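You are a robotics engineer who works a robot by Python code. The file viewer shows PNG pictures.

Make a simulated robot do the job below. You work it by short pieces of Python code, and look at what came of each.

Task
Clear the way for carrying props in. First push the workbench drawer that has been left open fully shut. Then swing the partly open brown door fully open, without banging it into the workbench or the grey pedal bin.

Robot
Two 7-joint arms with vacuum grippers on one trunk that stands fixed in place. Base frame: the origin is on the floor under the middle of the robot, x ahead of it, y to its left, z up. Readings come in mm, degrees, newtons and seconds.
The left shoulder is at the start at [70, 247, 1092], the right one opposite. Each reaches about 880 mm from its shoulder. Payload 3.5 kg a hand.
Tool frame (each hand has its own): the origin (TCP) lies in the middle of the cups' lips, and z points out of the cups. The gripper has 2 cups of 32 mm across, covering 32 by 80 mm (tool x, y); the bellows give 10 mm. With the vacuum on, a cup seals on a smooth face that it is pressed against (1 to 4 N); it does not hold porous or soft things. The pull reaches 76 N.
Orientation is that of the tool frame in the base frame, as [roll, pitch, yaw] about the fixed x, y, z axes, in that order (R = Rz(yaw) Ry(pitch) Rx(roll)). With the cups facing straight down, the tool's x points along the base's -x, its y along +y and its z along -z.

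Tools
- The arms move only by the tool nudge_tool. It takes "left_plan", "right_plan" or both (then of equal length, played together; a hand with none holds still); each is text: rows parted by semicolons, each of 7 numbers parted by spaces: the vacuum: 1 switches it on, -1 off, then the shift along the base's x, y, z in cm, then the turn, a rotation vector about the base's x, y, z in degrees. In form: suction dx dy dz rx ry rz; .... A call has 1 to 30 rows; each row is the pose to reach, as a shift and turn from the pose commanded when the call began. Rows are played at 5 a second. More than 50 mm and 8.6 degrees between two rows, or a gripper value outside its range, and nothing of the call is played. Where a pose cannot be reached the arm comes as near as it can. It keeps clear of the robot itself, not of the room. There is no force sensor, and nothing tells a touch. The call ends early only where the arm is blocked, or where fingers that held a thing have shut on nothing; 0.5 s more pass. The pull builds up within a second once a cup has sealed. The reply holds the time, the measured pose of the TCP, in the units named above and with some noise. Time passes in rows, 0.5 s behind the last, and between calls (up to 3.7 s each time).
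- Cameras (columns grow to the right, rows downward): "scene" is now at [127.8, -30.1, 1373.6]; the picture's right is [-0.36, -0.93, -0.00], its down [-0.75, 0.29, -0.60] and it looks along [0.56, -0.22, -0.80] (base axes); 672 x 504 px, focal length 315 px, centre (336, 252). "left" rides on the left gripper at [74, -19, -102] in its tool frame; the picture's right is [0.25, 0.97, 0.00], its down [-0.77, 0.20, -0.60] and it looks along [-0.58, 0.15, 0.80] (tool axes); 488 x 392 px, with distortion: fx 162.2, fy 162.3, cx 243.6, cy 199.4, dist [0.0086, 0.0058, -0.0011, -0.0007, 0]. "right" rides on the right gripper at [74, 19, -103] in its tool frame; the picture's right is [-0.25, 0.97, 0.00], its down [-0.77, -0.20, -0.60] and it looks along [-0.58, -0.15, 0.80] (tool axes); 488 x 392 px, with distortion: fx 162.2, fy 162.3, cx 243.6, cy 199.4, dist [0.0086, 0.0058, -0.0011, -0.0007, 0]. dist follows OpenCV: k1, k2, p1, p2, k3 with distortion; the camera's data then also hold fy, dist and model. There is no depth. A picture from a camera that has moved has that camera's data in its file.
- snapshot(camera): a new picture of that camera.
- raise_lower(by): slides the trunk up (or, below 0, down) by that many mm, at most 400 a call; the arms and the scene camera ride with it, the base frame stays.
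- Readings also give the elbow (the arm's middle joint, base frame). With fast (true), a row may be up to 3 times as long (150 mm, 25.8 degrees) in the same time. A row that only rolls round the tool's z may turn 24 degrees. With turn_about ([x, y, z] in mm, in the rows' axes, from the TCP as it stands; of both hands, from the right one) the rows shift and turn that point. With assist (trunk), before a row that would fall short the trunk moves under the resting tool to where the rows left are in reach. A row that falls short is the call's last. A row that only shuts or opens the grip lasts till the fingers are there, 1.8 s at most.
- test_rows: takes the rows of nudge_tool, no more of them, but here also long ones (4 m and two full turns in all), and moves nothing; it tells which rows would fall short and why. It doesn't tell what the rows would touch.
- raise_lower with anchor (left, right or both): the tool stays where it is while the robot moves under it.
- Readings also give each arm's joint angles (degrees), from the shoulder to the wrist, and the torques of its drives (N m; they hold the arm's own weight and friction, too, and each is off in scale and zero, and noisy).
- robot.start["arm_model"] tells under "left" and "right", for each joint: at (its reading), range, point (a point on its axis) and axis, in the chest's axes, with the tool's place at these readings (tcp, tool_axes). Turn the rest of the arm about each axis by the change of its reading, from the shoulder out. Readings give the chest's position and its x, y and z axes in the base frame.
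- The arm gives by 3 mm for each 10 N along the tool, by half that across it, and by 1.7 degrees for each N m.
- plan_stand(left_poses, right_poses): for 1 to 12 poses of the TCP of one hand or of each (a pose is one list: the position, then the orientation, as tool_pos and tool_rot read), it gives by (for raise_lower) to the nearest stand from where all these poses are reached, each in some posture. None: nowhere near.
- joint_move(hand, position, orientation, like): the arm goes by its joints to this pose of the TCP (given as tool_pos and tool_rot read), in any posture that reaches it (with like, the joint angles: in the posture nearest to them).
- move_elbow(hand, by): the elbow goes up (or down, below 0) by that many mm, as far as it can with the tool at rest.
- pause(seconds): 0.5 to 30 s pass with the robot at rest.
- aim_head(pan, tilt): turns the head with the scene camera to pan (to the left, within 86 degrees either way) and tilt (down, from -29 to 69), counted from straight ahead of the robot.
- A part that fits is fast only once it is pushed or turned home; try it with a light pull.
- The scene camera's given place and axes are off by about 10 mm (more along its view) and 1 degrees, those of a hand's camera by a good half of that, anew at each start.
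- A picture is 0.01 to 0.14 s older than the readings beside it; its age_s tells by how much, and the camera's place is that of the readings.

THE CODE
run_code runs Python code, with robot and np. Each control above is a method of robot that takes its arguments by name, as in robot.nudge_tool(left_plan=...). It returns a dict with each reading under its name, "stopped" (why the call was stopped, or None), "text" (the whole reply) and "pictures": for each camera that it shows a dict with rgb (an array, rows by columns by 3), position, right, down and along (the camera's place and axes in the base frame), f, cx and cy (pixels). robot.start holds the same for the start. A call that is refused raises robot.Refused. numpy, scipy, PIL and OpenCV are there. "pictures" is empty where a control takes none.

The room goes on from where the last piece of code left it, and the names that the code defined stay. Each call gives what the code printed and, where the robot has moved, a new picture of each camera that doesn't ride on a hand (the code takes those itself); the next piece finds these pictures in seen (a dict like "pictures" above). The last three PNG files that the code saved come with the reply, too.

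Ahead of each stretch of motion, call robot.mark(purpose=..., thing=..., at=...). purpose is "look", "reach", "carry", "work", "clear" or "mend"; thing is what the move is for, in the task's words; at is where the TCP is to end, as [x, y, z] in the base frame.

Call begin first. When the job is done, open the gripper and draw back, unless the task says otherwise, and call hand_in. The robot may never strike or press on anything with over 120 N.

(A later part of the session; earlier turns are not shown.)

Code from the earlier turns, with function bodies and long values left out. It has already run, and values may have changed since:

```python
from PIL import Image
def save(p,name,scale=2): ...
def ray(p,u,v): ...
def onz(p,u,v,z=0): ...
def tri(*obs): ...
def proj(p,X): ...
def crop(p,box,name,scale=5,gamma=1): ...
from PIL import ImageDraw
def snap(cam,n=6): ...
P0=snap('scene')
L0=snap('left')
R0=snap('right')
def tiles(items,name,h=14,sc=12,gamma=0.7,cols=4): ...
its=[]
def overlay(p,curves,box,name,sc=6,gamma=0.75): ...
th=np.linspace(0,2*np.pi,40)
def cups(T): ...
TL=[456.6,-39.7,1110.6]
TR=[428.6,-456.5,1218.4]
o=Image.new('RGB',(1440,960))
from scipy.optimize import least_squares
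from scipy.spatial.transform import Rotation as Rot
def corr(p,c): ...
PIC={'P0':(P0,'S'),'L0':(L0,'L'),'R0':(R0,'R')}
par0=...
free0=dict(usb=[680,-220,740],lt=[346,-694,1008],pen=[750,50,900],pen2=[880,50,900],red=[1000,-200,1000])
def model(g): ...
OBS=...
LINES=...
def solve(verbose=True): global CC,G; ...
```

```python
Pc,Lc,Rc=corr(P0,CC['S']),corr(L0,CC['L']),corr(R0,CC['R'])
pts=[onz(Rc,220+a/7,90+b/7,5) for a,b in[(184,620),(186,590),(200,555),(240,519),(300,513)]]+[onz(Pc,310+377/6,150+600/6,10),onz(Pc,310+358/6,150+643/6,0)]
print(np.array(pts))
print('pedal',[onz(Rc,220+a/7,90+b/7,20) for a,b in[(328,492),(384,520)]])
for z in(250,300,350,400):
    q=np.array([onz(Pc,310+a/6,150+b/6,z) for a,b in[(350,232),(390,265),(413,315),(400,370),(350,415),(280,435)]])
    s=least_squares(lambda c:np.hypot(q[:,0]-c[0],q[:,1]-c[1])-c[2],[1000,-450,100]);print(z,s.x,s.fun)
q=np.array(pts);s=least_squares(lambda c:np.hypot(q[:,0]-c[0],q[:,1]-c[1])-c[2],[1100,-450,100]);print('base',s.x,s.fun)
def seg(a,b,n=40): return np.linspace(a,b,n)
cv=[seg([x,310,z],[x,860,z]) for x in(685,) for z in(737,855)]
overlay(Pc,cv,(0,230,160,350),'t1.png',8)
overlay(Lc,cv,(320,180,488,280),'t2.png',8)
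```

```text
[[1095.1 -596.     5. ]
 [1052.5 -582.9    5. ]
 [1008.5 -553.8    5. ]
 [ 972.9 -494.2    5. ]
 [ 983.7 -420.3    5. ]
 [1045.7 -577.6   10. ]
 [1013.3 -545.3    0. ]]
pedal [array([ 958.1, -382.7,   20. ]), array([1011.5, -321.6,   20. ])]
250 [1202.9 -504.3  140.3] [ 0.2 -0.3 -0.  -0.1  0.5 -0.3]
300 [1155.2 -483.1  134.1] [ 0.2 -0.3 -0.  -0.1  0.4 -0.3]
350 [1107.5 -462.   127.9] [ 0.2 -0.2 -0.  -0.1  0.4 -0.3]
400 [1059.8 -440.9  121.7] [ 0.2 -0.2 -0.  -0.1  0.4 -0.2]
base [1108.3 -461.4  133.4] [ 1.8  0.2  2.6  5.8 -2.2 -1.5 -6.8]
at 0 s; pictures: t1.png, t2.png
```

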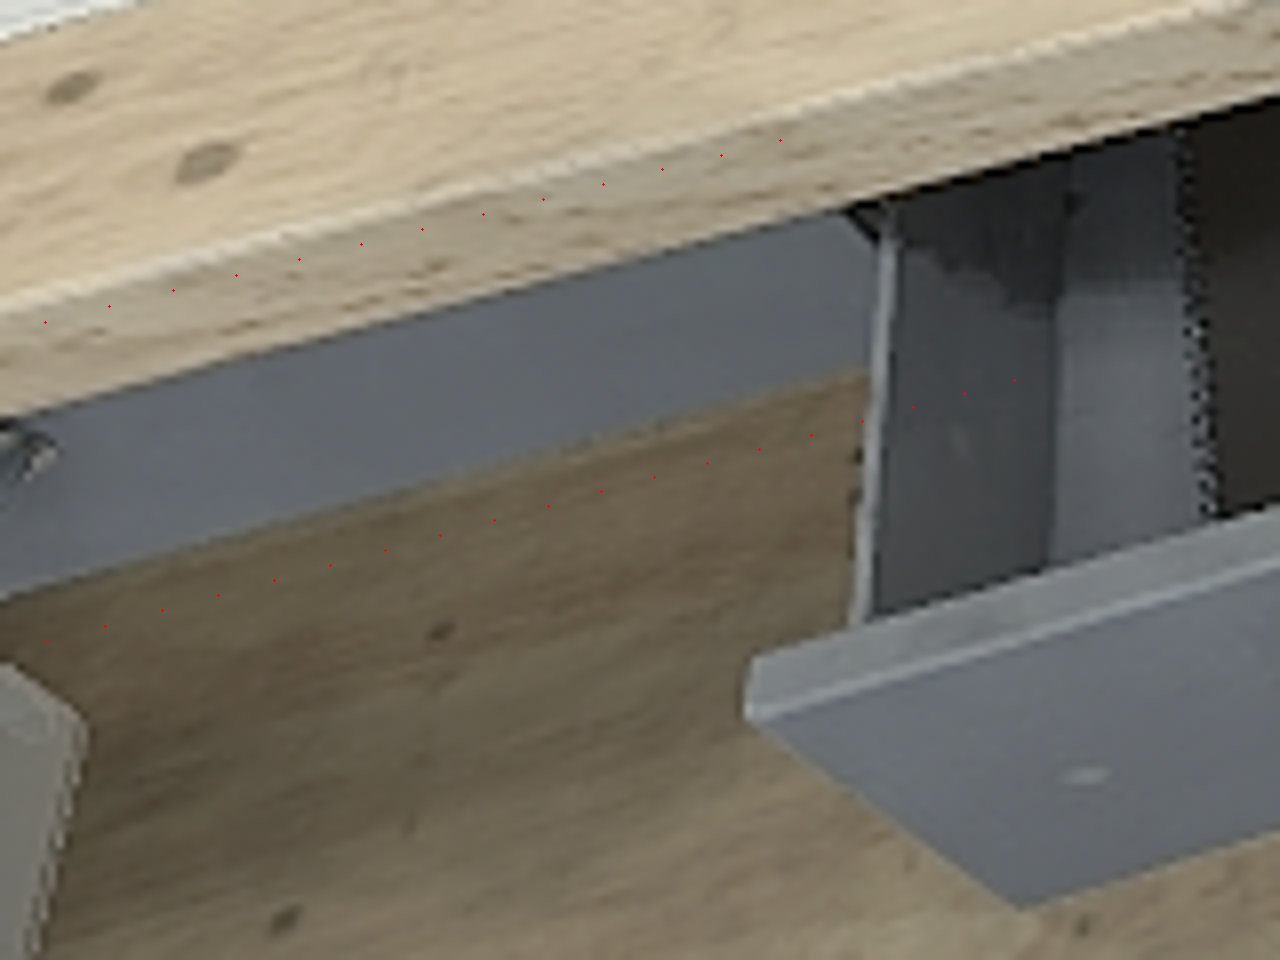

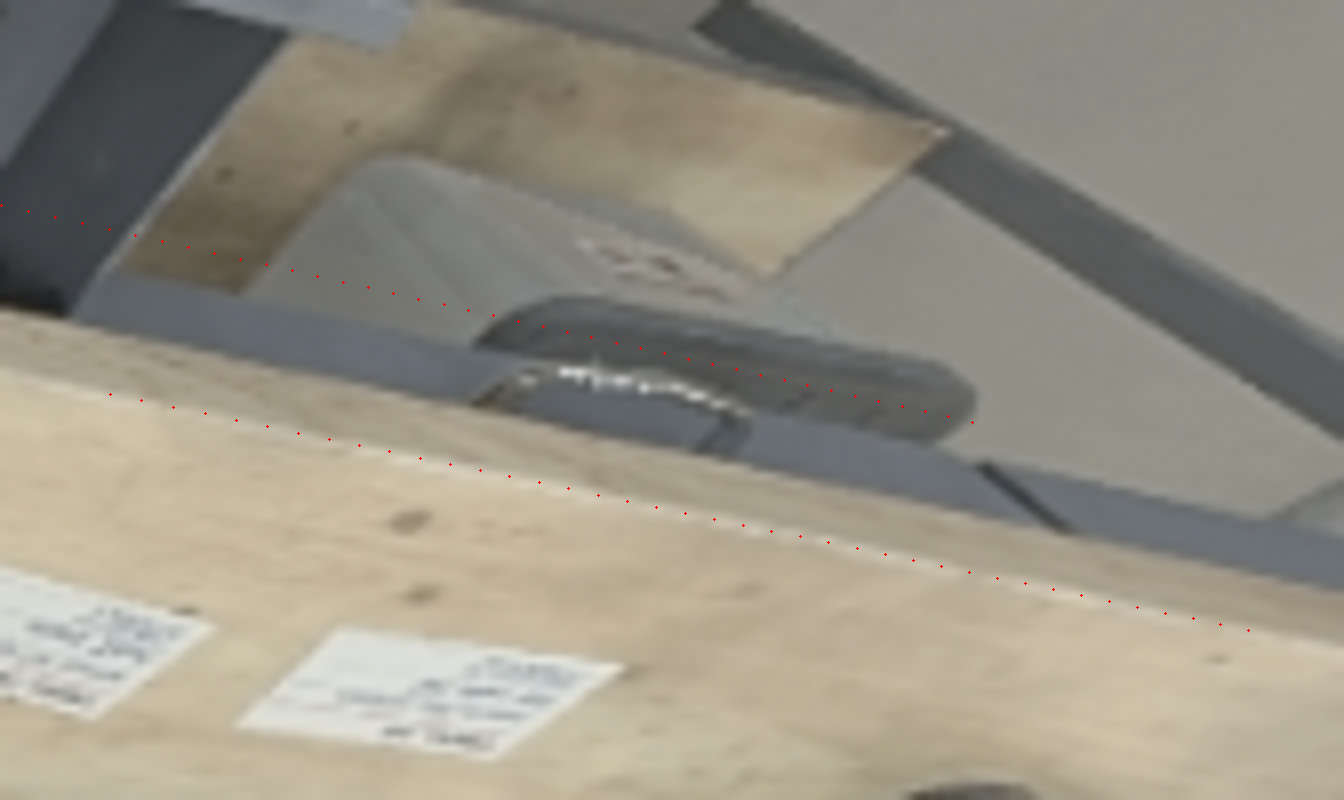

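```python
for p,u,v in[(Pc,2/8,230+598/8),(Pc,860/8,230+368/8),(Lc,320+130/8,180+271/8),(Lc,320+470/8,180+345/8),(Lc,320+970/8,180+457/8)]: print(onz(p,u,v,G['dz0']))
H=np.array([G['Hx'],G['Hy'],0]);b=np.array([1108,-461,0])-H
print('bin dist',np.linalg.norm(b),'touch angle',180-np.degrees(np.arctan2(b[1],b[0]))-np.degrees(np.arcsin(133/np.linalg.norm(b))))
b=np.array([958,-383,0])-H;print('pedal',np.linalg.norm(b),180-np.degrees(np.arctan2(b[1],b[0])))
AM=robot.start['arm_model']
def fk(h,q,cz=1092.5):
    m=AM[h];R=np.eye(3);t=np.zeros(3);pts=[];axs=[]
    for i in range(7):
        a=np.array(m['axis'][i]);a=a/np.linalg.norm(a);p=np.array(m['point'][i]);d=np.radians(q[i]-m['at'][i])
        pts.append(R@p+t+[0,0,cz]);axs.append(R@a)
        K=np.array([[0,-a[2],a[1]],[a[2],0,-a[0]],[-a[1],a[0],0]]);Ri=np.eye(3)+np.sin(d)*K+(1-np.cos(d))*K@K
        t=t+R@(p-Ri@p);R=R@Ri
    return R@np.array(m['tcp'])+t+[0,0,cz],R@np.array(m['tool_axes']).T,np.array(pts),np.array(axs)
def ik(h,pos,Rm,q0,cz=1092.5,w=0.01,mar=3):
    rg=np.array(AM[h]['range']);lo,hi=rg[:,0]+mar,rg[:,1]-mar;q0=np.clip(q0,lo+.01,hi-.01)
    def f(q):
        p,R,_,_=fk(h,q,cz);return np.r_[p-pos,200*Rot.from_matrix(R@Rm.T).as_rotvec(),w*(q-q0)]
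    def J(q):
        p,R,P,A=fk(h,q,cz);return np.vstack([np.radians(np.cross(A,p-P).T),np.radians(200*A.T),w*np.eye(7)])
    s=least_squares(f,q0,J,bounds=(lo,hi),max_nfev=60);return s.x,np.linalg.norm(s.fun[:6])
def frame(z,x):
    z=np.array(z,float);z/=np.linalg.norm(z);x=np.array(x,float);x-=z*(x@z);x/=np.linalg.norm(x);return np.stack([x,np.cross(z,x),z],1)
rpy=lambda R:Rot.from_matrix(R).as_euler('xyz',degrees=True)
Rof=lambda e:Rot.from_euler('xyz',e,degrees=True).as_matrix()
rng=np.random.default_rng(0)
def sols(h,pos,Rm,n=30,cz=1092.5):
    rg=np.array(AM[h]['range']);out=[]
    for i in range(n):
        q,e=ik(h,pos,Rm,rng.uniform(rg[:,0],rg[:,1]),cz)
        if e<1 and all(np.abs(q-o).max()>15 for o in out): out.append(q)
    return out
qL=np.array(AM['left']['at']);qR=np.array(AM['right']['at'])
for x in(470,715):
  print('drawer',x)
  for q in sols('left',np.array([x,170,790]),frame([1,0,0],[0,0,-1])): print(q,fk('left',q)[2][3])
def door(a,r,off,z):
    a=np.radians(a);d=np.array([-np.cos(a),np.sin(a),0]);n=np.array([np.sin(a),np.cos(a),0]);return H+r*d+off*n+[0,0,z],d,n
for a in(45,70,90,105):
    p,d,n=door(a,730,-40,1150);print('door',a,p)
    for q in sols('right',p,frame(n,[0,0,-1])): print(q,fk('right',q)[2][3])
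```

```text
[705.4 579.6 737.1]
[706.  354.4 737.1]
[705.5 391.  737.1]
[705.  581.7 737.1]
[706.5 883.9 737.1]
bin dist 786.4290367609414 touch angle 108.08027349096501
pedal 803.4085744644842 105.66904056279031
drawer 470
drawer 715
[  39.7   25.7  108.1   80.6  -47.6   29.  -139.5] [291.  375.1 841.1]
[ 96.2   1.6  14.2  85.   -0.3  78.6 -14.6] [ 428.4  249.5 1101. ]
[95.9 -6.3 11.9 82.9 32.7 76.3 20.7] [ 425.6  201.4 1098.6]
[  51.7   28.1   86.7   79.2  -54.5   38.1 -127. ] [327.6 387.7 886.7]
[ 90.9   9.7  18.2  82.2 -37.9  75.3 -55.6] [ 424.   297.7 1068.4]
[ 91.5 -20.   -2.9  78.7  56.3  65.9  57.5] [ 406.8  126.1 1070.6]
[ 94.7   4.9  14.8  84.4 -17.2  78.  -32. ] [ 427.8  269.5 1092.2]
[96.5 -2.2 13.6 84.4 17.7 78.   4. ] [ 427.7  226.1 1102.9]
[ 94.  -12.9   6.2  80.5  48.1  72.   41.2] [ 418.6  163.6 1086.3]
[  61.1   27.5   70.2   78.4  -58.1   45.8 -117.1] [354.  385.8 923.6]
door 45 [ 196.5 -668.6 1150. ]
[101.3 122.9  87.8  74.4 -63.6 -98.4 -20.9] [ -94.5 -563.4 1058.7]
[ -57.6   61.6  -94.6   70.6  -75.4 -112.     3.7] [ -49.1 -575.6 1014.1]
[  85.5  129.3  105.7   81.    29.9  -93.1 -107.3] [-132.  -541.9 1116.9]
[ 90.2 129.8  96.   82.4 -15.3 -92.6 -68.6] [-135.3 -540.6 1095. ]
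door 70 [ 453.8 -484.3 1150. ]
[ -41.7   65.  -103.2  125.3   36.4   -8.   -87.9] [  -6.8 -583.1  995.7]
[108.8 113.9  92.6 125.7  19.7  -9.3 -84.7] [ -40.8 -585.7 1056.4]
[   6.    54.9 -121.5  123.6   70.5   -2.7  -93.6] [ 105.4 -554.   911.5]
[ 61.4 119.6 115.3 125.8 -10.1  -9.7 -78.8] [ -57.2 -571.1 1177.1]
[165.1 119.2  64.7 124.6  53.7  -5.7 -91. ] [  44.4 -572.1  944.6]
[149.3 116.3  71.4 125.   43.1  -7.2 -89.2] [  11.2 -579.9  974.2]
[  6.6 139.8 121.5 124.  -63.9  -4.  -69. ] [  56.6 -497.1 1348.8]
[-63.   66.1 -91.9 125.6  24.3  -9.  -85.6] [ -33.1 -585.8 1038.9]
door 90 [ 701.  -426.6 1150. ]
[113.8 -20.  -79.   99.3 -54.4  65.6  27.1] [ 388.9 -153.  1227.1]
[ 99.   71.   90.4 102.7  11.   31.2 -84.4] [ 213.5 -574.3 1115.6]
[140.5  61.4  32.4 102.8  -3.9  30.5 -68.1] [ 208.3 -552.1 1219.2]
[  53.8    6.2 -144.    99.2   55.    59.4 -156.8] [ 370.  -303.4  904.6]
[129.2  67.   50.3 102.8   2.   30.5 -74.5] [ 207.8 -566.  1179.3]
[  67.1  -13.3 -121.1  100.3   46.    71.9  165.6] [ 402.2 -190.3  970. ]
[ 84.7  70.3 108.8 102.6  14.6  31.8 -88.5] [ 218.1 -573.1 1089.1]
[112.8  70.3  72.5 102.7   7.3  30.8 -80.4] [ 210.2 -572.9 1141.6]
[ -41.6  117.2 -144.   102.8   -2.5   30.5  -69.6] [ 207.9 -555.9 1210.2]
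[ 59.9  63.5 144.  102.2  23.5  34.  -98.8] [ 234.7 -558.  1026.1]
[150.7  43.9   4.9 102.4 -18.3  32.6 -51.9] [ 223.9 -492.3 1303.5]
[ -63.   110.2 -112.9  102.8    6.1   30.7  -79.1] [ 209.4 -571.8 1150.1]
door 105 [ 891.3 -441.1 1150. ]
[101.5  -9.4 -75.4  47.8  -5.2  21.2  71.8] [ 421.6 -218.1 1156.5]
[106.8  33.2  61.8  47.6   6.9  24.6 -64.6] [ 374.8 -419.  1169.3]
[ 95.1  35.8  92.   47.7   6.3  27.  -90.3] [ 376.5 -430.3 1121.2]
[118.8  15.7   5.5  47.8   3.9  20.3 -11. ] [ 386.9 -340.7 1231.3]
[  86.4   -8.5 -114.5   47.7   -6.9   24.5  110.6] [ 427.5 -221.8 1082.8]
[115.3  25.8  32.3  47.7   6.   22.1 -37.8] [ 378.4 -386.9 1209.7]
[  87.2   34.7  111.7   47.7    5.2   28.3 -107.2] [ 380.3 -426.  1089. ]
[  76.7   -1.1 -144.    47.7   -6.1   27.4  141.9] [ 423.6 -257.6 1034.7]
at 0 s; pictures: none, as the robot has not moved
```

```python
RD=frame([1,0,0],[0,0,-1])
print(rpy(RD))
print(robot.plan_stand(left_poses=[[x,160,792,*rpy(RD)] for x in(485,600,722)]))
for cz in(1092,1040,990,940,890):
    print(cz,[q for q in sols('left',np.array([490,160,792]),RD,12,cz)][:3])
def rows_from(poses,p0,R0_,vac):
    out=[]
    for i,(p,R) in enumerate(poses):
        v=vac[i] if hasattr(vac,'__len__') else vac
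        out.append(' '.join([str(v)]+[f'{a:.3f}' for a in np.r_[(np.array(p)-p0)/10,np.degrees(Rot.from_matrix(R@R0_.T).as_rotvec())]]))
    return '; '.join(out)
RL0=Rof([180,0,180]);pL0=np.array([456.7,-39.7,1110.5])
Ry=lambda a:Rot.from_euler('y',a,degrees=True).as_matrix()
t=np.linspace(0,1,17)[1:]
def bez(P,t):
    P=np.array(P,float)
    while len(P)>1:P=P[:-1]*(1-t)+P[1:]*t
    return P[0]
poses=[(bez([pL0,[440,60,1000],[420,160,792],[490,160,792]],s_),Ry(-90*s_)@RL0) for s_ in t]+[(np.array([x,160,792]),RD) for x in np.linspace(520,720,6)]
r=robot.test_rows(left_plan=rows_from(poses,pL0,RL0,-1));print(r)
```

```text
solution.py:74: UserWarning: Gimbal lock detected. Setting third angle to zero since it is not possible to uniquely determine all angles.
[-0. 90.  0.]
{'stopped': None, 'text': 'by: -500.0', 'by': -500.0, 'pictures': {}}
1092 []
1040 [array([ -7.5,  15.7, 140.8, 129.3, -44.9,  22. , 169. ])]
990 [array([ -6.3,  10. , 144. , 136. , -43.7,  29.7, 160.1])]
940 []
890 []
{'stopped': None, 'text': "left hand would fall short: row 9, 10, 11, 12, 13, 14, 15, 16, 17, 18, 19, 20, 21 (row 9: the arm would meet the robot's body; short by 9.0 mm and 2.0 degrees; another posture of the arm reaches the last pose; with assist the robot looks for a place from which the rows are in reach)", 'left hand would fall short': "row 9, 10, 11, 12, 13, 14, 15, 16, 17, 18, 19, 20, 21 (row 9: the arm would meet the robot's body; short by 9.0 mm and 2.0 degrees; another posture of the arm reaches the last pose; with assist the robot looks for a place from which the rows are in reach)", 'pictures': {}}
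at 0 s; pictures: scene
```

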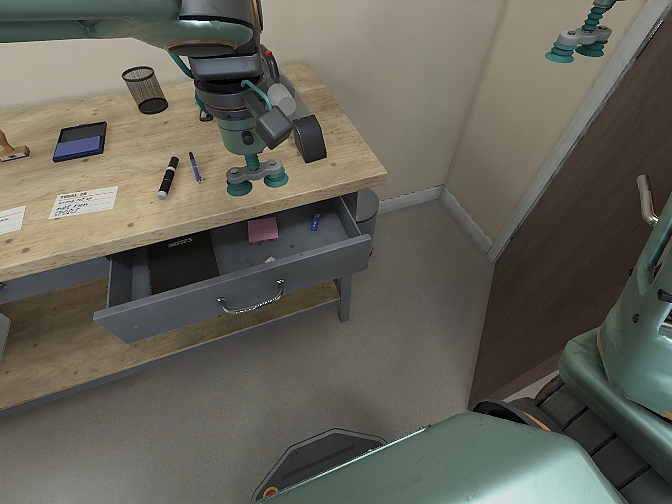

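```python
from scipy.spatial.transform import Slerp
def slerp(A,B,t): return Rot.from_rotvec(t*Rot.from_matrix(B@A.T).as_rotvec()).as_matrix()@A
Rx=lambda a:Rot.from_euler('x',a,degrees=True).as_matrix()
Rz=lambda a:Rot.from_euler('z',a,degrees=True).as_matrix()
import time
for y in(160,-105):
  for tilt in(0,20):
    for roll in(0,-45,-90):
        RE=Ry(tilt)@Rx(roll)@RD
        t=np.linspace(0,1,19)[1:]
        poses=[(bez([pL0,[440,(y-40)/2,1000],[420,y,792],[490,y,792]],s_),slerp(RL0,RE,s_)) for s_ in t]+[(np.array([x,y,792]),RE) for x in np.linspace(520,720,6)]
        t0=time.time();r=robot.test_rows(left_plan=rows_from(poses,pL0,RL0,-1));print(y,tilt,roll,RE[:,0],r['text'][:250],round(time.time()-t0,1))
```

```text
160 0 0 [ 0.  0. -1.] left hand would fall short: row 10, 11, 12, 13, 14, 15, 16, 17, 18, 19, 20, 21, 22, 23 (row 10: the arm would meet the robot's body; short by 11.0 mm and 2.0 degrees; another posture of the arm reaches the last pose; with assist the robot looks for a 0.1
160 0 -45 [ 0.  -0.7 -0.7] left hand would fall short: row 9, 10, 11, 12, 13, 14, 15, 16, 17, 18, 19, 20, 21, 22, 23 (row 9: joint 4 at its end (1 is at the shoulder); short by 8.0 mm and 2.0 degrees; another posture of the arm reaches the last pose; with assist the robot look 0.1
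160 0 -90 [ 0. -1. -0.] left hand would fall short: row 9, 10, 11, 12, 13, 14, 15, 16, 17, 18 (row 9: joint 4 at its end (1 is at the shoulder); short by 22.0 mm and 6.0 degrees; another posture of the arm reaches the last pose; with assist the robot looks for a place from  0.2
160 20 0 [-0.3  0.  -0.9] left hand would fall short: row 15, 16, 17, 18, 19 (row 15: joint 2, 5 at its end (1 is at the shoulder); short by 14.0 mm and 4.0 degrees; another posture of the arm reaches the last pose; with assist the robot looks for a place from which the rows  0.1
160 20 -45 [-0.2 -0.7 -0.7] left hand would fall short: row 14, 15, 16, 17, 18, 19 (row 14: the arm would meet the robot's body; short by 8.0 mm and 2.0 degrees; another posture of the arm reaches the last pose; with assist the robot looks for a place from which the rows are in 0.1
160 20 -90 [-0. -1. -0.] left hand would fall short: row 14, 15, 16, 17, 18, 19, 20, 21 (row 14: joint 4 at its end (1 is at the shoulder); short by 16.0 mm and 6.0 degrees; another posture of the arm reaches the last pose; with assist the robot looks for a place from which  0.2
-105 0 0 [ 0.  0. -1.] left hand would fall short: row 9, 10, 11, 12, 13, 14, 15, 16, 17, 18, 19, 20, 21, 22, 23, 24 (row 9: the arm would meet the robot's body; short by 23.0 mm and 5.0 degrees; another posture of the arm reaches the last pose; with assist the robot looks 0.1
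-105 0 -45 [ 0.  -0.7 -0.7] left hand would fall short: row 10, 11, 12, 13, 14, 15, 16, 17, 18, 19, 20, 21, 22 (row 10: the arm would meet the robot's body; short by 11.0 mm and 3.0 degrees; another posture of the arm reaches the last pose; with assist the robot looks for a pla 0.1
-105 0 -90 [ 0. -1. -0.] left hand would fall short: row 12, 13, 14, 15, 16, 17, 18, 19, 20, 21, 22 (row 12: the arm would meet the robot's body; short by 19.0 mm and 7.0 degrees; another posture of the arm reaches the last pose; with assist the robot looks for a place from  0.1
-105 20 0 [-0.3  0.  -0.9] left hand would fall short: row 10, 12, 13, 14, 15, 16, 17, 18, 19, 20 (row 10: the arm would meet the robot's body; short by 11.0 mm and 2.0 degrees; another posture of the arm reaches the last pose; with assist the robot looks for a place from whic 0.1
-105 20 -45 [-0.2 -0.7 -0.7] left hand would fall short: row 12, 13, 14, 15, 16, 17, 18, 19, 20 (row 12: the arm would meet the robot's body; short by 8.0 mm and 2.0 degrees; another posture of the arm reaches the last pose; with assist the robot looks for a place from which the 0.1
-105 20 -90 [-0. -1. -0.] left hand would fall short: row 14, 15, 16, 17, 18, 19, 20 (row 14: joint 2, 5 at its end (1 is at the shoulder); short by 6.0 mm and 3.0 degrees; another posture of the arm reaches the last pose; with assist the robot looks for a place from which th 0.1
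at 0 s; pictures: scene
```

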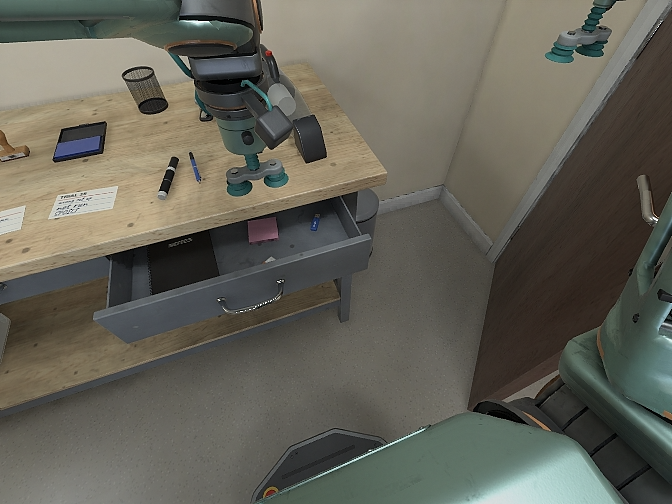

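```python
for roll in(-90,-135,-180):
    RE=Rx(roll)@RD
    for q in sols('left',np.array([470,160,792]),RE,20): print(roll,q,fk('left',q)[2][3])
RE=Rx(-90)@RD
q,e=ik('left',np.array([460,160,800]),RE,np.array([0,50,0,120,0,0,0.]));print(q,e)
for s_ in np.linspace(0,1,11):
    p,R,P,A=fk('left',qL+(q-qL)*s_);print(round(s_,1),p,R[:,2],P[3],P[5])
```

```text
-90 [ -0.5  27.2 121.6 122.7 -62.6  15.9 -91.4] [ 83.3 386.7 762.6]
-90 [ 15.3  32.5 100.  121.3 -81.   20.4 -88.3] [158.7 413.2 787.5]
-135 [ 15.3  32.5 100.  121.3 -81.   20.4 -43.3] [158.7 413.2 787.5]
-180 [ 15.3  32.5 100.  121.3 -81.   20.4   1.7] [158.7 413.2 787.5]
-180 [-12.7  17.3 140.1 123.6 -43.8  12.5  -5.4] [ 16.9 333.9 748.8]
[ -12.7  -20.  -144.   127.4   62.4   16.2  -80.2] 89.24506384930484
0.0 [ 456.8  -39.5 1111.5] [ 0. -0. -1.] [ 251.2  183.9 1395.5] [ 456.8  -39.5 1301.5]
0.1 [505.4  99.3 942.7] [-0.2  0.2 -1. ] [ 334.5  182.9 1326. ] [ 539.7   52.2 1123.6]
0.2 [466.3 260.5 812.6] [-0.4  0.5 -0.8] [ 391.9  184.  1237.4] [537.7 162.7 959. ]
0.3 [382.3 417.3 759.7] [-0.5  0.7 -0.4] [ 420.2  186.  1139.4] [476.9 276.  844.5]
0.4 [308.1 544.3 786.3] [-0.5  0.9 -0. ] [ 419.8  187.6 1040.9] [396.  376.1 793.5]
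0.5 [284.1 621.7 860.4] [-0.2  0.9  0.3] [393.3 187.6 949.4] [330.1 449.3 795.2]
0.6 [320.2 638.5 934.1] [0.1 0.8 0.6] [344.6 185.  870.6] [297.8 486.3 822.7]
0.7 [394.  594.1 966.8] [0.5 0.6 0.6] [278.2 179.1 808.7] [296.7 483.1 847.2]
0.8 [464.7 497.3 943.1] [0.8 0.3 0.5] [198.4 169.8 766.8] [308.1 441.9 850.9]
0.9 [493.3 364.4 877.1] [ 1.  -0.   0.2] [110.3 157.1 747.8] [308.5 370.4 833.3]
1.0 [460.  215.2 803.3] [ 0.9 -0.3 -0. ] [ 19.4 141.7 753.5] [281.5 280.1 809.2]
at 0 s; pictures: none, as the robot has not moved
```

```python
res=[]
def lpath(y,roll,c1,c2,pw,tilt=0,n=22):
    RE=Ry(tilt)@Rx(roll)@RD
    t=np.linspace(0,1,n+1)[1:]
    return [(bez([pL0,c1,c2,[488,y,792]],s_),slerp(RL0,RE,s_**pw)) for s_ in t]+[(np.array([x,y,792]),RE) for x in np.linspace(520,720,6)]
for y in(170,220):
  for roll in(-45,-90,-135):
    for c1 in([560,150,1100],[650,200,1150],[520,300,1100],[600,350,1150]):
      for c2 in([440,y,900],[440,y+100,900]):
        ps=lpath(y,roll,c1,c2,1)
        try:r=robot.test_rows(left_plan=rows_from(ps,pL0,RL0,-1))['text']
        except robot.Refused as e:r=str(e)
        print(y,roll,c1,c2,r[10:170])
```

```text
170 -45 [560, 150, 1100] [440, 170, 900] would fall short: row 14, 15, 16, 17, 18, 19, 20, 21, 22, 23, 24, 25, 26, 27 (row 14: joint 4 at its end (1 is at the shoulder); short by 17.0 mm and 4.0 degree
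170 -45 [560, 150, 1100] [440, 270, 900] would fall short: row 13, 14, 15, 16, 17, 18, 19, 20, 21, 22 (row 13: joint 4 at its end (1 is at the shoulder); short by 13.0 mm and 3.0 degrees; another postu
170 -45 [650, 200, 1150] [440, 170, 900] would fall short: row 16, 17, 18, 19, 20, 21, 22, 23, 24, 25, 26, 27, 28 (row 16: joint 4 at its end (1 is at the shoulder); short by 8.0 mm and 2.0 degrees; an
170 -45 [650, 200, 1150] [440, 270, 900] would fall short: row 16, 17, 18, 19, 20, 21, 22, 23 (row 16: joint 4 at its end (1 is at the shoulder); short by 7.0 mm and 1.0 degrees; another posture of the
170 -45 [520, 300, 1100] [440, 170, 900] would fall short: row 12, 13, 14, 15, 16, 17, 18, 19, 20, 21, 22, 23 (row 12: joint 4 at its end (1 is at the shoulder); short by 15.0 mm and 4.0 degrees; anoth
170 -45 [520, 300, 1100] [440, 270, 900] would fall short: row 12, 13, 14, 15, 16, 17, 18, 19, 20, 21, 22, 23, 24 (row 12: joint 4 at its end (1 is at the shoulder); short by 15.0 mm and 4.0 degrees; a
170 -45 [600, 350, 1150] [440, 170, 900] would fall short: row 14, 15, 16, 17, 18, 19, 22 (row 14: joint 4 at its end (1 is at the shoulder); short by 10.0 mm and 2.0 degrees; another posture of the ar
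170 -45 [600, 350, 1150] [440, 270, 900] would fall short: row 14, 15, 16, 17, 18, 19, 20, 21, 22 (row 14: joint 4 at its end (1 is at the shoulder); short by 8.0 mm and 2.0 degrees; another posture of
170 -90 [560, 150, 1100] [440, 170, 900] would fall short: row 14, 15, 16, 17, 18, 19, 20, 21 (row 14: joint 4 at its end (1 is at the shoulder); short by 18.0 mm and 5.0 degrees; another posture of th
170 -90 [560, 150, 1100] [440, 270, 900] would fall short: row 14, 15, 16, 17, 18 (row 14: joint 4 at its end (1 is at the shoulder); short by 19.0 mm and 6.0 degrees; another posture of the arm reache
170 -90 [650, 200, 1150] [440, 170, 900] is in reach
170 -90 [650, 200, 1150] [440, 270, 900] is in reach
170 -90 [520, 300, 1100] [440, 170, 900] would fall short: row 12, 13, 14, 15, 16, 17, 18, 19, 20, 21, 22, 23 (row 12: joint 4 at its end (1 is at the shoulder); short by 8.0 mm and 2.0 degrees; anothe
170 -90 [520, 300, 1100] [440, 270, 900] would fall short: row 13, 14, 15, 16, 17, 18, 19, 20, 21, 22 (row 13: joint 4 at its end (1 is at the shoulder); short by 18.0 mm and 5.0 degrees; another postu
170 -90 [600, 350, 1150] [440, 170, 900] would fall short: row 15, 16 (row 15: joint 4 at its end (1 is at the shoulder); short by 11.0 mm and 3.0 degrees; another posture of the arm reaches the last p
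170 -90 [600, 350, 1150] [440, 270, 900] is in reach
170 -135 [560, 150, 1100] [440, 170, 900] is in reach
170 -135 [560, 150, 1100] [440, 270, 900] is in reach
170 -135 [650, 200, 1150] [440, 170, 900] is in reach
170 -135 [650, 200, 1150] [440, 270, 900] is in reach
170 -135 [520, 300, 1100] [440, 170, 900] would fall short: row 14, 15 (row 14: joint 4 at its end (1 is at the shoulder); short by 9.0 mm and 3.0 degrees; another posture of the arm reaches the last po
170 -135 [520, 300, 1100] [440, 270, 900] is in reach
170 -135 [600, 350, 1150] [440, 170, 900] is in reach
170 -135 [600, 350, 1150] [440, 270, 900] is in reach
220 -45 [560, 150, 1100] [440, 220, 900] would fall short: row 13, 14, 15, 16, 17, 18, 19, 20, 21, 22 (row 13: joint 4 at its end (1 is at the shoulder); short by 10.0 mm and 2.0 degrees; another postu
220 -45 [560, 150, 1100] [440, 320, 900] would fall short: row 13, 14, 15, 16, 17, 18, 19, 20, 21, 22, 23 (row 13: joint 4 at its end (1 is at the shoulder); short by 16.0 mm and 3.0 degrees; another p
220 -45 [650, 200, 1150] [440, 220, 900] would fall short: row 16, 17, 18, 19, 20, 21, 22, 23 (row 16: joint 4 at its end (1 is at the shoulder); short by 7.0 mm and 1.0 degrees; another posture of the
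220 -45 [650, 200, 1150] [440, 320, 900] is in reach
220 -45 [520, 300, 1100] [440, 220, 900] would fall short: row 12, 13, 14, 15, 16, 17, 18, 19, 20, 21, 22, 23, 24 (row 12: joint 4 at its end (1 is at the shoulder); short by 16.0 mm and 4.0 degrees; a
220 -45 [520, 300, 1100] [440, 320, 900] would fall short: row 12, 13, 14, 15, 16, 17, 18, 19, 20, 21, 22 (row 12: joint 4 at its end (1 is at the shoulder); short by 12.0 mm and 3.0 degrees; another p
220 -45 [600, 350, 1150] [440, 220, 900] would fall short: row 14, 15, 16, 17, 18, 19, 20, 21, 22, 23 (row 14: joint 4 at its end (1 is at the shoulder); short by 11.0 mm and 2.0 degrees; another postu
220 -45 [600, 350, 1150] [440, 320, 900] is in reach
220 -90 [560, 150, 1100] [440, 220, 900] would fall short: row 14, 15, 16, 17, 18 (row 14: joint 4 at its end (1 is at the shoulder); short by 20.0 mm and 6.0 degrees; another posture of the arm reache
220 -90 [560, 150, 1100] [440, 320, 900] would fall short: row 14, 15 (row 14: joint 4 at its end (1 is at the shoulder); short by 10.0 mm and 3.0 degrees; another posture of the arm reaches the last p
220 -90 [650, 200, 1150] [440, 220, 900] is in reach
220 -90 [650, 200, 1150] [440, 320, 900] is in reach
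220 -90 [520, 300, 1100] [440, 220, 900] would fall short: row 13, 14, 15, 16, 17, 18, 19, 20, 21 (row 13: joint 4 at its end (1 is at the shoulder); short by 19.0 mm and 6.0 degrees; another posture o
220 -90 [520, 300, 1100] [440, 320, 900] would fall short: row 14, 15 (row 14: joint 4 at its end (1 is at the shoulder); short by 16.0 mm and 5.0 degrees; another posture of the arm reaches the last p
220 -90 [600, 350, 1150] [440, 220, 900] is in reach
220 -90 [600, 350, 1150] [440, 320, 900] is in reach
220 -135 [560, 150, 1100] [440, 220, 900] is in reach
220 -135 [560, 150, 1100] [440, 320, 900] is in reach
220 -135 [650, 200, 1150] [440, 220, 900] is in reach
220 -135 [650, 200, 1150] [440, 320, 900] is in reach
220 -135 [520, 300, 1100] [440, 220, 900] is in reach
220 -135 [520, 300, 1100] [440, 320, 900] is in reach
220 -135 [600, 350, 1150] [440, 220, 900] is in reach
220 -135 [600, 350, 1150] [440, 320, 900] is in reach
at 0 s; pictures: scene
```

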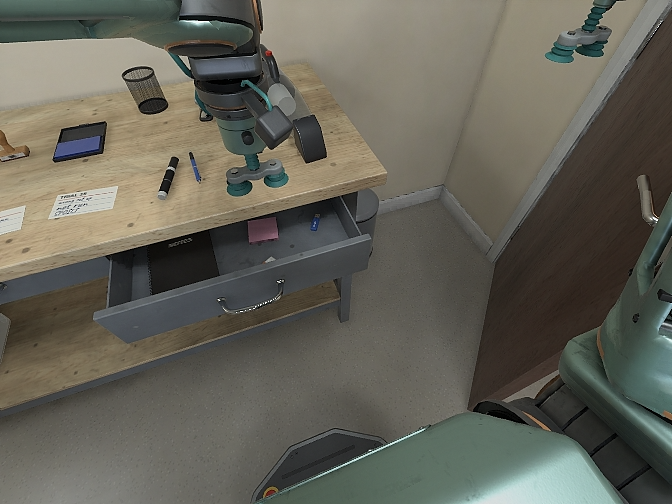

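```python
def hand_pts(p,R,h='left'):
    sg=-1 if h=='left' else 1
    L=[([0,24,-8],18),([0,-24,-8],18),([0,24,-25],18),([0,-24,-25],18),([0,0,-50],12),([0,0,-85],35),([0,0,-125],42),([0,0,-160],50),([0,0,-190],60),([80,sg*20,-112],28)]
    return [(p+R@np.array(a,float),r) for a,r in L]
def dbox(x,lo,hi): return np.linalg.norm(np.maximum(np.maximum(np.array(lo)-x,x-np.array(hi)),0))
ps=lpath(170,-135,[560,150,1100],[430,180,890],1)
ps=[(p-np.array([6*min(1,(i+1)/22),0,0]),R) if i<22 else (p,R) for i,(p,R) in enumerate(ps)]
print(robot.test_rows(left_plan=rows_from(ps,pL0,RL0,-1))['text'])
for p,R in ps[:22]:
    print(p,R[:,2],round(min(dbox(x,[507,-247,737],[710,303,855])-r for x,r in hand_pts(p,R))),round(min(dbox(x,[465,-45,785],[507,100,808])-r for x,r in hand_pts(p,R))))
```

```text
left hand would fall short: row 14, 15 (row 14: joint 4 at its end (1 is at the shoulder); short by 9.0 mm and 3.0 degrees; another posture of the arm reaches the last pose; with assist the robot looks for a place from which the rows are in reach)
[ 469.1  -14.8 1107.9] [ 0.  -0.1 -1. ] 244 288
[ 478.9    8.2 1102.9] [ 0.1 -0.2 -1. ] 236 281
[ 486.2   29.3 1095.9] [ 0.1 -0.2 -1. ] 226 272
[ 491.3   48.7 1086.9] [ 0.2 -0.3 -0.9] 215 260
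[ 494.6   66.3 1076.1] [ 0.2 -0.3 -0.9] 202 248
[ 496.1   82.3 1063.7] [ 0.3 -0.4 -0.9] 187 233
[ 496.1   96.7 1049.9] [ 0.4 -0.4 -0.8] 172 218
[ 494.9  109.6 1034.9] [ 0.4 -0.5 -0.8] 155 202
[ 492.7  121.1 1018.8] [ 0.5 -0.5 -0.7] 138 186
[ 489.8  131.2 1001.8] [ 0.5 -0.5 -0.7] 120 169
[486.3 140.  984.1] [ 0.6 -0.5 -0.6] 103 152
[482.6 147.6 965.8] [ 0.7 -0.5 -0.5] 86 135
[478.8 154.  947.2] [ 0.7 -0.5 -0.5] 70 119
[475.2 159.3 928.4] [ 0.8 -0.5 -0.4] 56 103
[472.1 163.5 909.5] [ 0.8 -0.4 -0.4] 45 88
[469.6 166.8 890.9] [ 0.9 -0.4 -0.3] 38 74
[468.  169.2 872.5] [ 0.9 -0.3 -0.2] 37 62
[467.6 170.8 854.7] [ 0.9 -0.3 -0.2] 28 52
[468.5 171.6 837.5] [ 1.  -0.2 -0.1] 23 45
[471.1 171.6 821.3] [ 1.  -0.2 -0.1] 22 41
[475.5 171.1 806. ] [ 1.  -0.1 -0. ] 20 38
[482. 170. 792.] [ 1. -0.  0.] 15 36
at 0 s; pictures: scene
```

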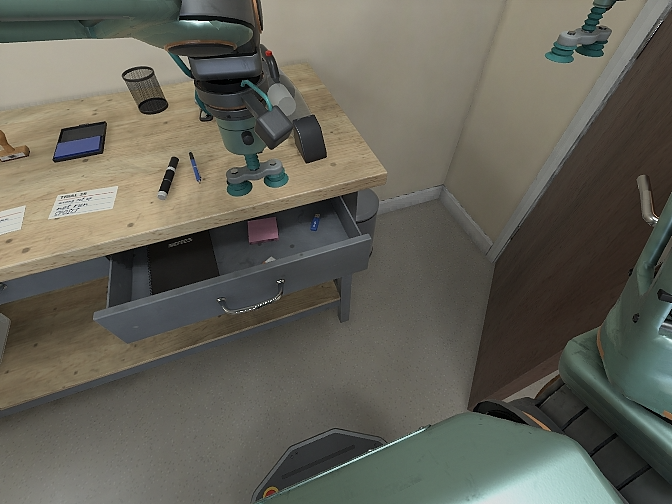

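```python
ps=lpath(170,-135,[600,180,1110],[430,185,885],1)
tx=robot.test_rows(left_plan=rows_from(ps,pL0,RL0,-1))['text'];print(tx)
cl=[round(min(dbox(x,[507,-247,737],[710,303,855])-r for x,r in hand_pts(p,R))) for p,R in ps[:22]];print(cl)
if 'short' not in tx and min(cl[:-1])>=12:
    robot.mark(purpose='reach',thing='workbench drawer',at=[488,170,792])
    r=robot.nudge_tool(left_plan=rows_from(ps[:22],pL0,RL0,-1));print(r['text'])
    pL,RL=ps[21]
    L1=snap('left');save(L1,'l1.png')
```

```text
every row is in reach
[244, 237, 228, 217, 204, 190, 174, 156, 138, 119, 100, 82, 64, 48, 35, 28, 27, 20, 16, 16, 14, 9]
time: 5.0
left_tool_pos: [487.9, 170.5, 791.9]
left_tool_rot: [-90.1, -45.3, -90.0]
left_joint angles: [21.7, 34.7, 94.9, 119.2, -83.5, 24.0, -38.7]
left_joint torques: [8.54, 2.91, 2.99, 7.5, -0.45, -0.77, -0.01]
left_elbow: [185.4, 424.2, 802.1]
right_tool_pos: [428.6, -456.5, 1218.1]
right_tool_rot: [-179.9, 0.1, -180.0]
right_joint angles: [161.1, -0.2, -55.0, 84.7, -70.5, -73.5, 16.3]
right_joint torques: [12.3, -6.77, -2.95, -5.59, -0.11, -0.13, -0.18]
right_elbow: [201.2, -272.2, 1424.5]
left joints allow a turn about the tool's z of: [130.0, -210.0]
trunk travel left (down, up): [-588.0, 252.0]
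chest position: [-0.3, -0.1, 1092.6]
chest axes: [[1.0, 0.0001, -0.0001], [-0.0001, 1.0, -0.0001], [0.0001, 0.0001, 1.0]]
head pan, tilt: [-21.1, 53.0]
at 5 s; pictures: scene, l1.png
```

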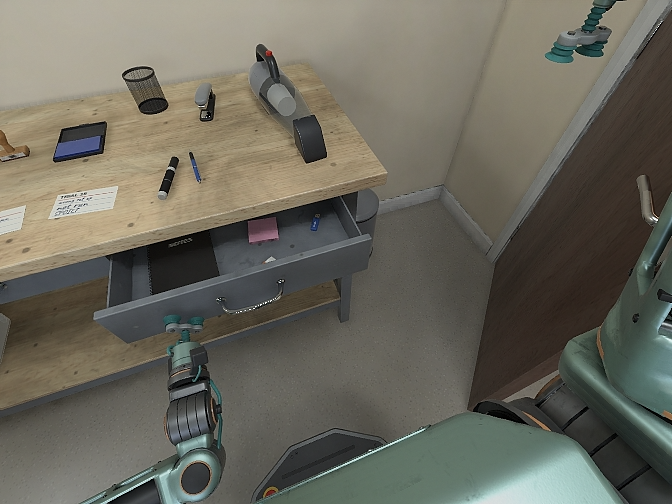

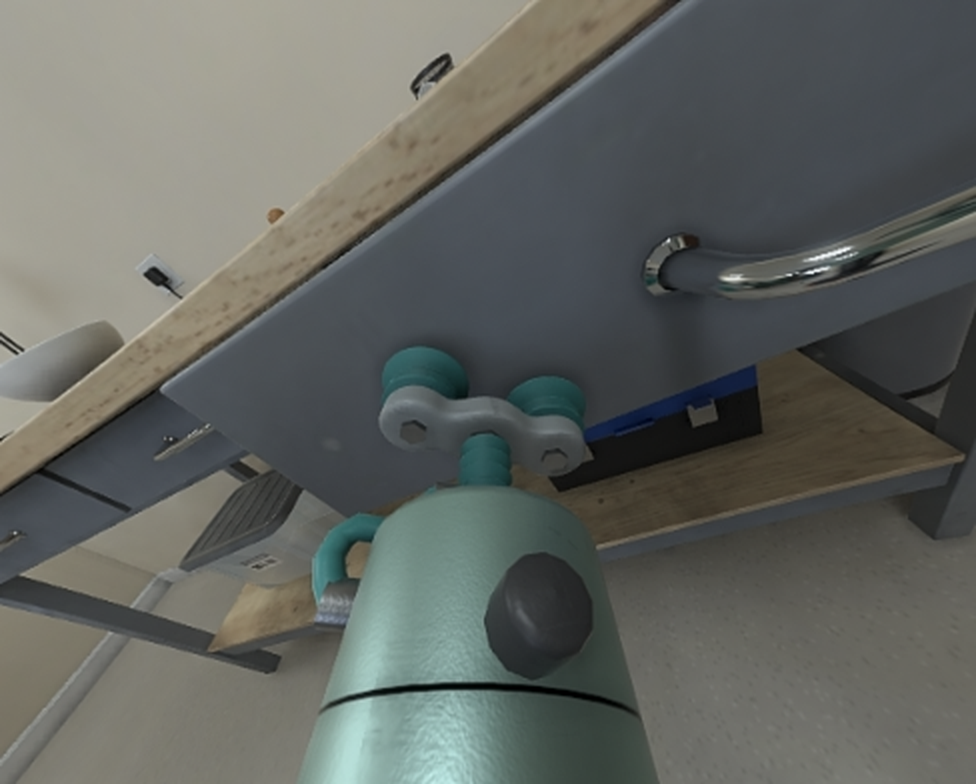

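```python
PIC['L1']=(L1,'L')
OBS+=[('L1','hL',673/2,265/2),('L1','dtl',160/2,389/2),('L1','leg',969/2,533/2)]
solve()
xs=[496,504,512,522,535,551,569,588,607,626,644,660,674,686,695,702,708,712,715,717]
ps=[(np.array([x,170,792.]),RL) for x in xs]
tx=robot.test_rows(left_plan=rows_from(ps,pL,RL,-1))['text'];print(tx)
if 'short' not in tx and abs(G['bx']+G['dx']-507)<5:
    robot.mark(purpose='work',thing='workbench drawer',at=[717,170,792])
    r=robot.nudge_tool(left_plan=rows_from(ps,pL,RL,-1));print(r['text'])
    pL=ps[-1][0]
    L2=snap('left');save(L2,'l2.png')
```

```text
{'S': [-0.96, 1.11, -12.21, 0.42, -0.77, -0.73], 'L': [1.62, -0.15, 1.49, -0.02, -0.61, -0.44], 'R': [-1.63, 4.48, 2.53, -0.08, 0.58, -0.22]}
{'yaw': (0.1, 0.1), 'bx': (652.8, 4.2), 'by': (-350.7, 3.7), 'bz': (897.4, 4.4), 'bd': (655.1, 8.8), 'dx': (-145.0, 4.0), 'dy0': (103.9, 3.7), 'dy1': (654.5, 3.8), 'dz0': (737.6, 1.8), 'dz1': (855.7, 0.8), 'hz': (797.2, 0.8), 'hw': (64.0, 0.5), 'legx': (59.6, 4.4), 'legy': (50.1, 4.2), 'Hx': (744.1, 3.2), 'Hy': (-1155.2, 3.3), 'Fx': (189.7, 2.6), 'Fy': (-600.1, 2.2), 'rcx': (1292.5, 5.4), 'rcy': (-1142.0, 4.2), 'rcz': (100.3, 5.0)}
{'usb': array([ 682.6, -168.8,  752.3]), 'lt': array([ 351.5, -686.5, 1017.2]), 'pen': array([763.2,  76.8, 902.6]), 'pen2': array([886.1,  86.4, 904.4]), 'red': array([1023.2, -170.2, 1049.7])}
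[]
[ 0.3  0.1 -0.3  0.4  0.3  0.3]
every row is in reach
time: 9.4
left_tool_pos: [714.8, 170.2, 794.0]
left_tool_rot: [-90.0, -45.3, -90.1]
left_joint angles: [39.4, 25.8, 109.0, 81.2, -47.0, 29.1, -4.9]
left_joint torques: [18.16, 1.22, 6.07, 4.65, -0.67, -0.56, 0.05]
left_elbow: [287.0, 374.3, 839.3]
right_tool_pos: [426.8, -456.2, 1218.3]
right_tool_rot: [-179.9, 0.2, -180.0]
right_joint angles: [161.1, -0.3, -55.0, 84.8, -70.5, -73.5, 16.3]
right_joint torques: [12.04, -6.29, -2.91, -5.36, -0.05, 0.0, -0.17]
right_elbow: [201.1, -269.9, 1423.9]
left joints allow a turn about the tool's z of: [360.0, -200.0]
trunk travel left (down, up): [-588.0, 252.0]
chest position: [-1.0, -0.2, 1092.3]
chest axes: [[1.0, 0.0003, 0.0013], [-0.0003, 1.0, -0.0001], [-0.0013, 0.0001, 1.0]]
head pan, tilt: [-21.1, 53.0]
at 9 s; pictures: scene, l2.png
```

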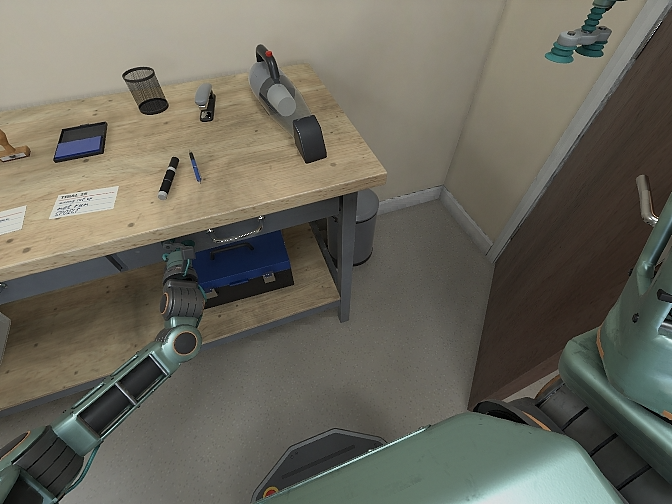

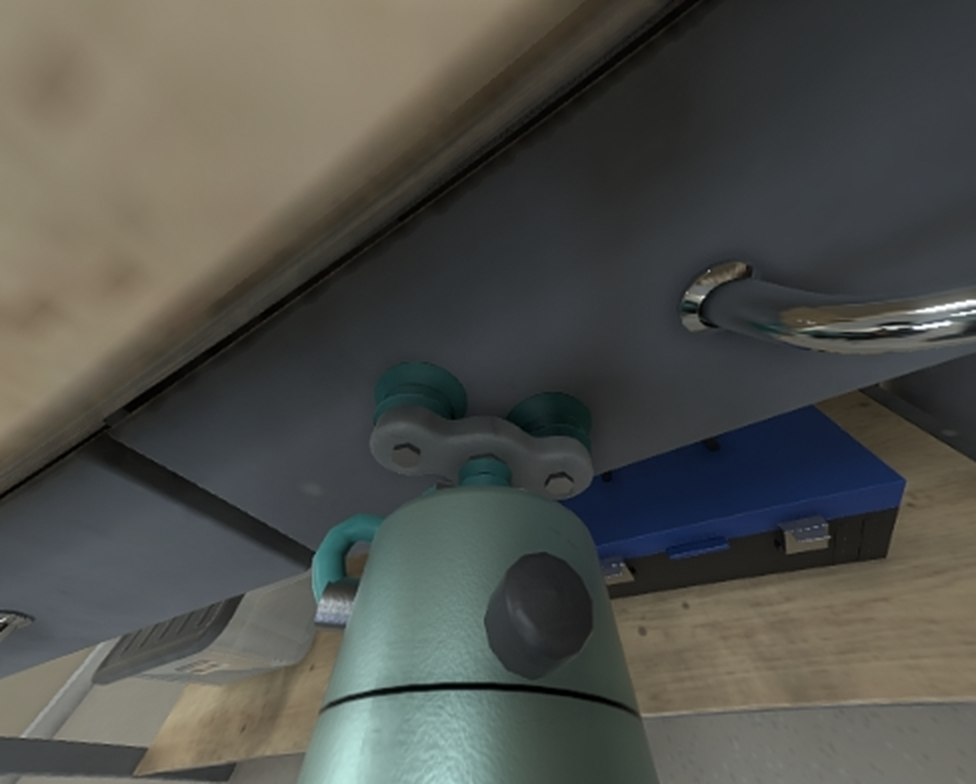

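```python
P2=snap('scene',8);P2c=corr(P2,CC['S']);L2c=corr(L2,CC['L'])
crop(P2,(60,230,200,300),'t1.png',10,0.6)
crop(L2,(0,150,170,350),'t2.png',6,0.5)
crop(P2,(270,180,390,280),'t3.png',10,0.6)
def ony(p,u,v,y):
    o,d=ray(p,u,v);return o+d*(y-o[1])/d[1]
m=model(G);print(m['hL'],m['dtl'])
print(ony(L2c,718/2,297/2,m['hL'][1]),onz(L2c,718/2,297/2,m['hL'][2]),ony(L2c,108/2,430/2,m['dtl'][1]))
```

```text
[505.   92.2 797.2] [506.5 303.5 855.7]
[705.4  92.2 797.7] [706.2  91.9 797.2] [707.  303.5 857.9]
at 9 s; pictures: t1.png, t2.png, t3.png
```

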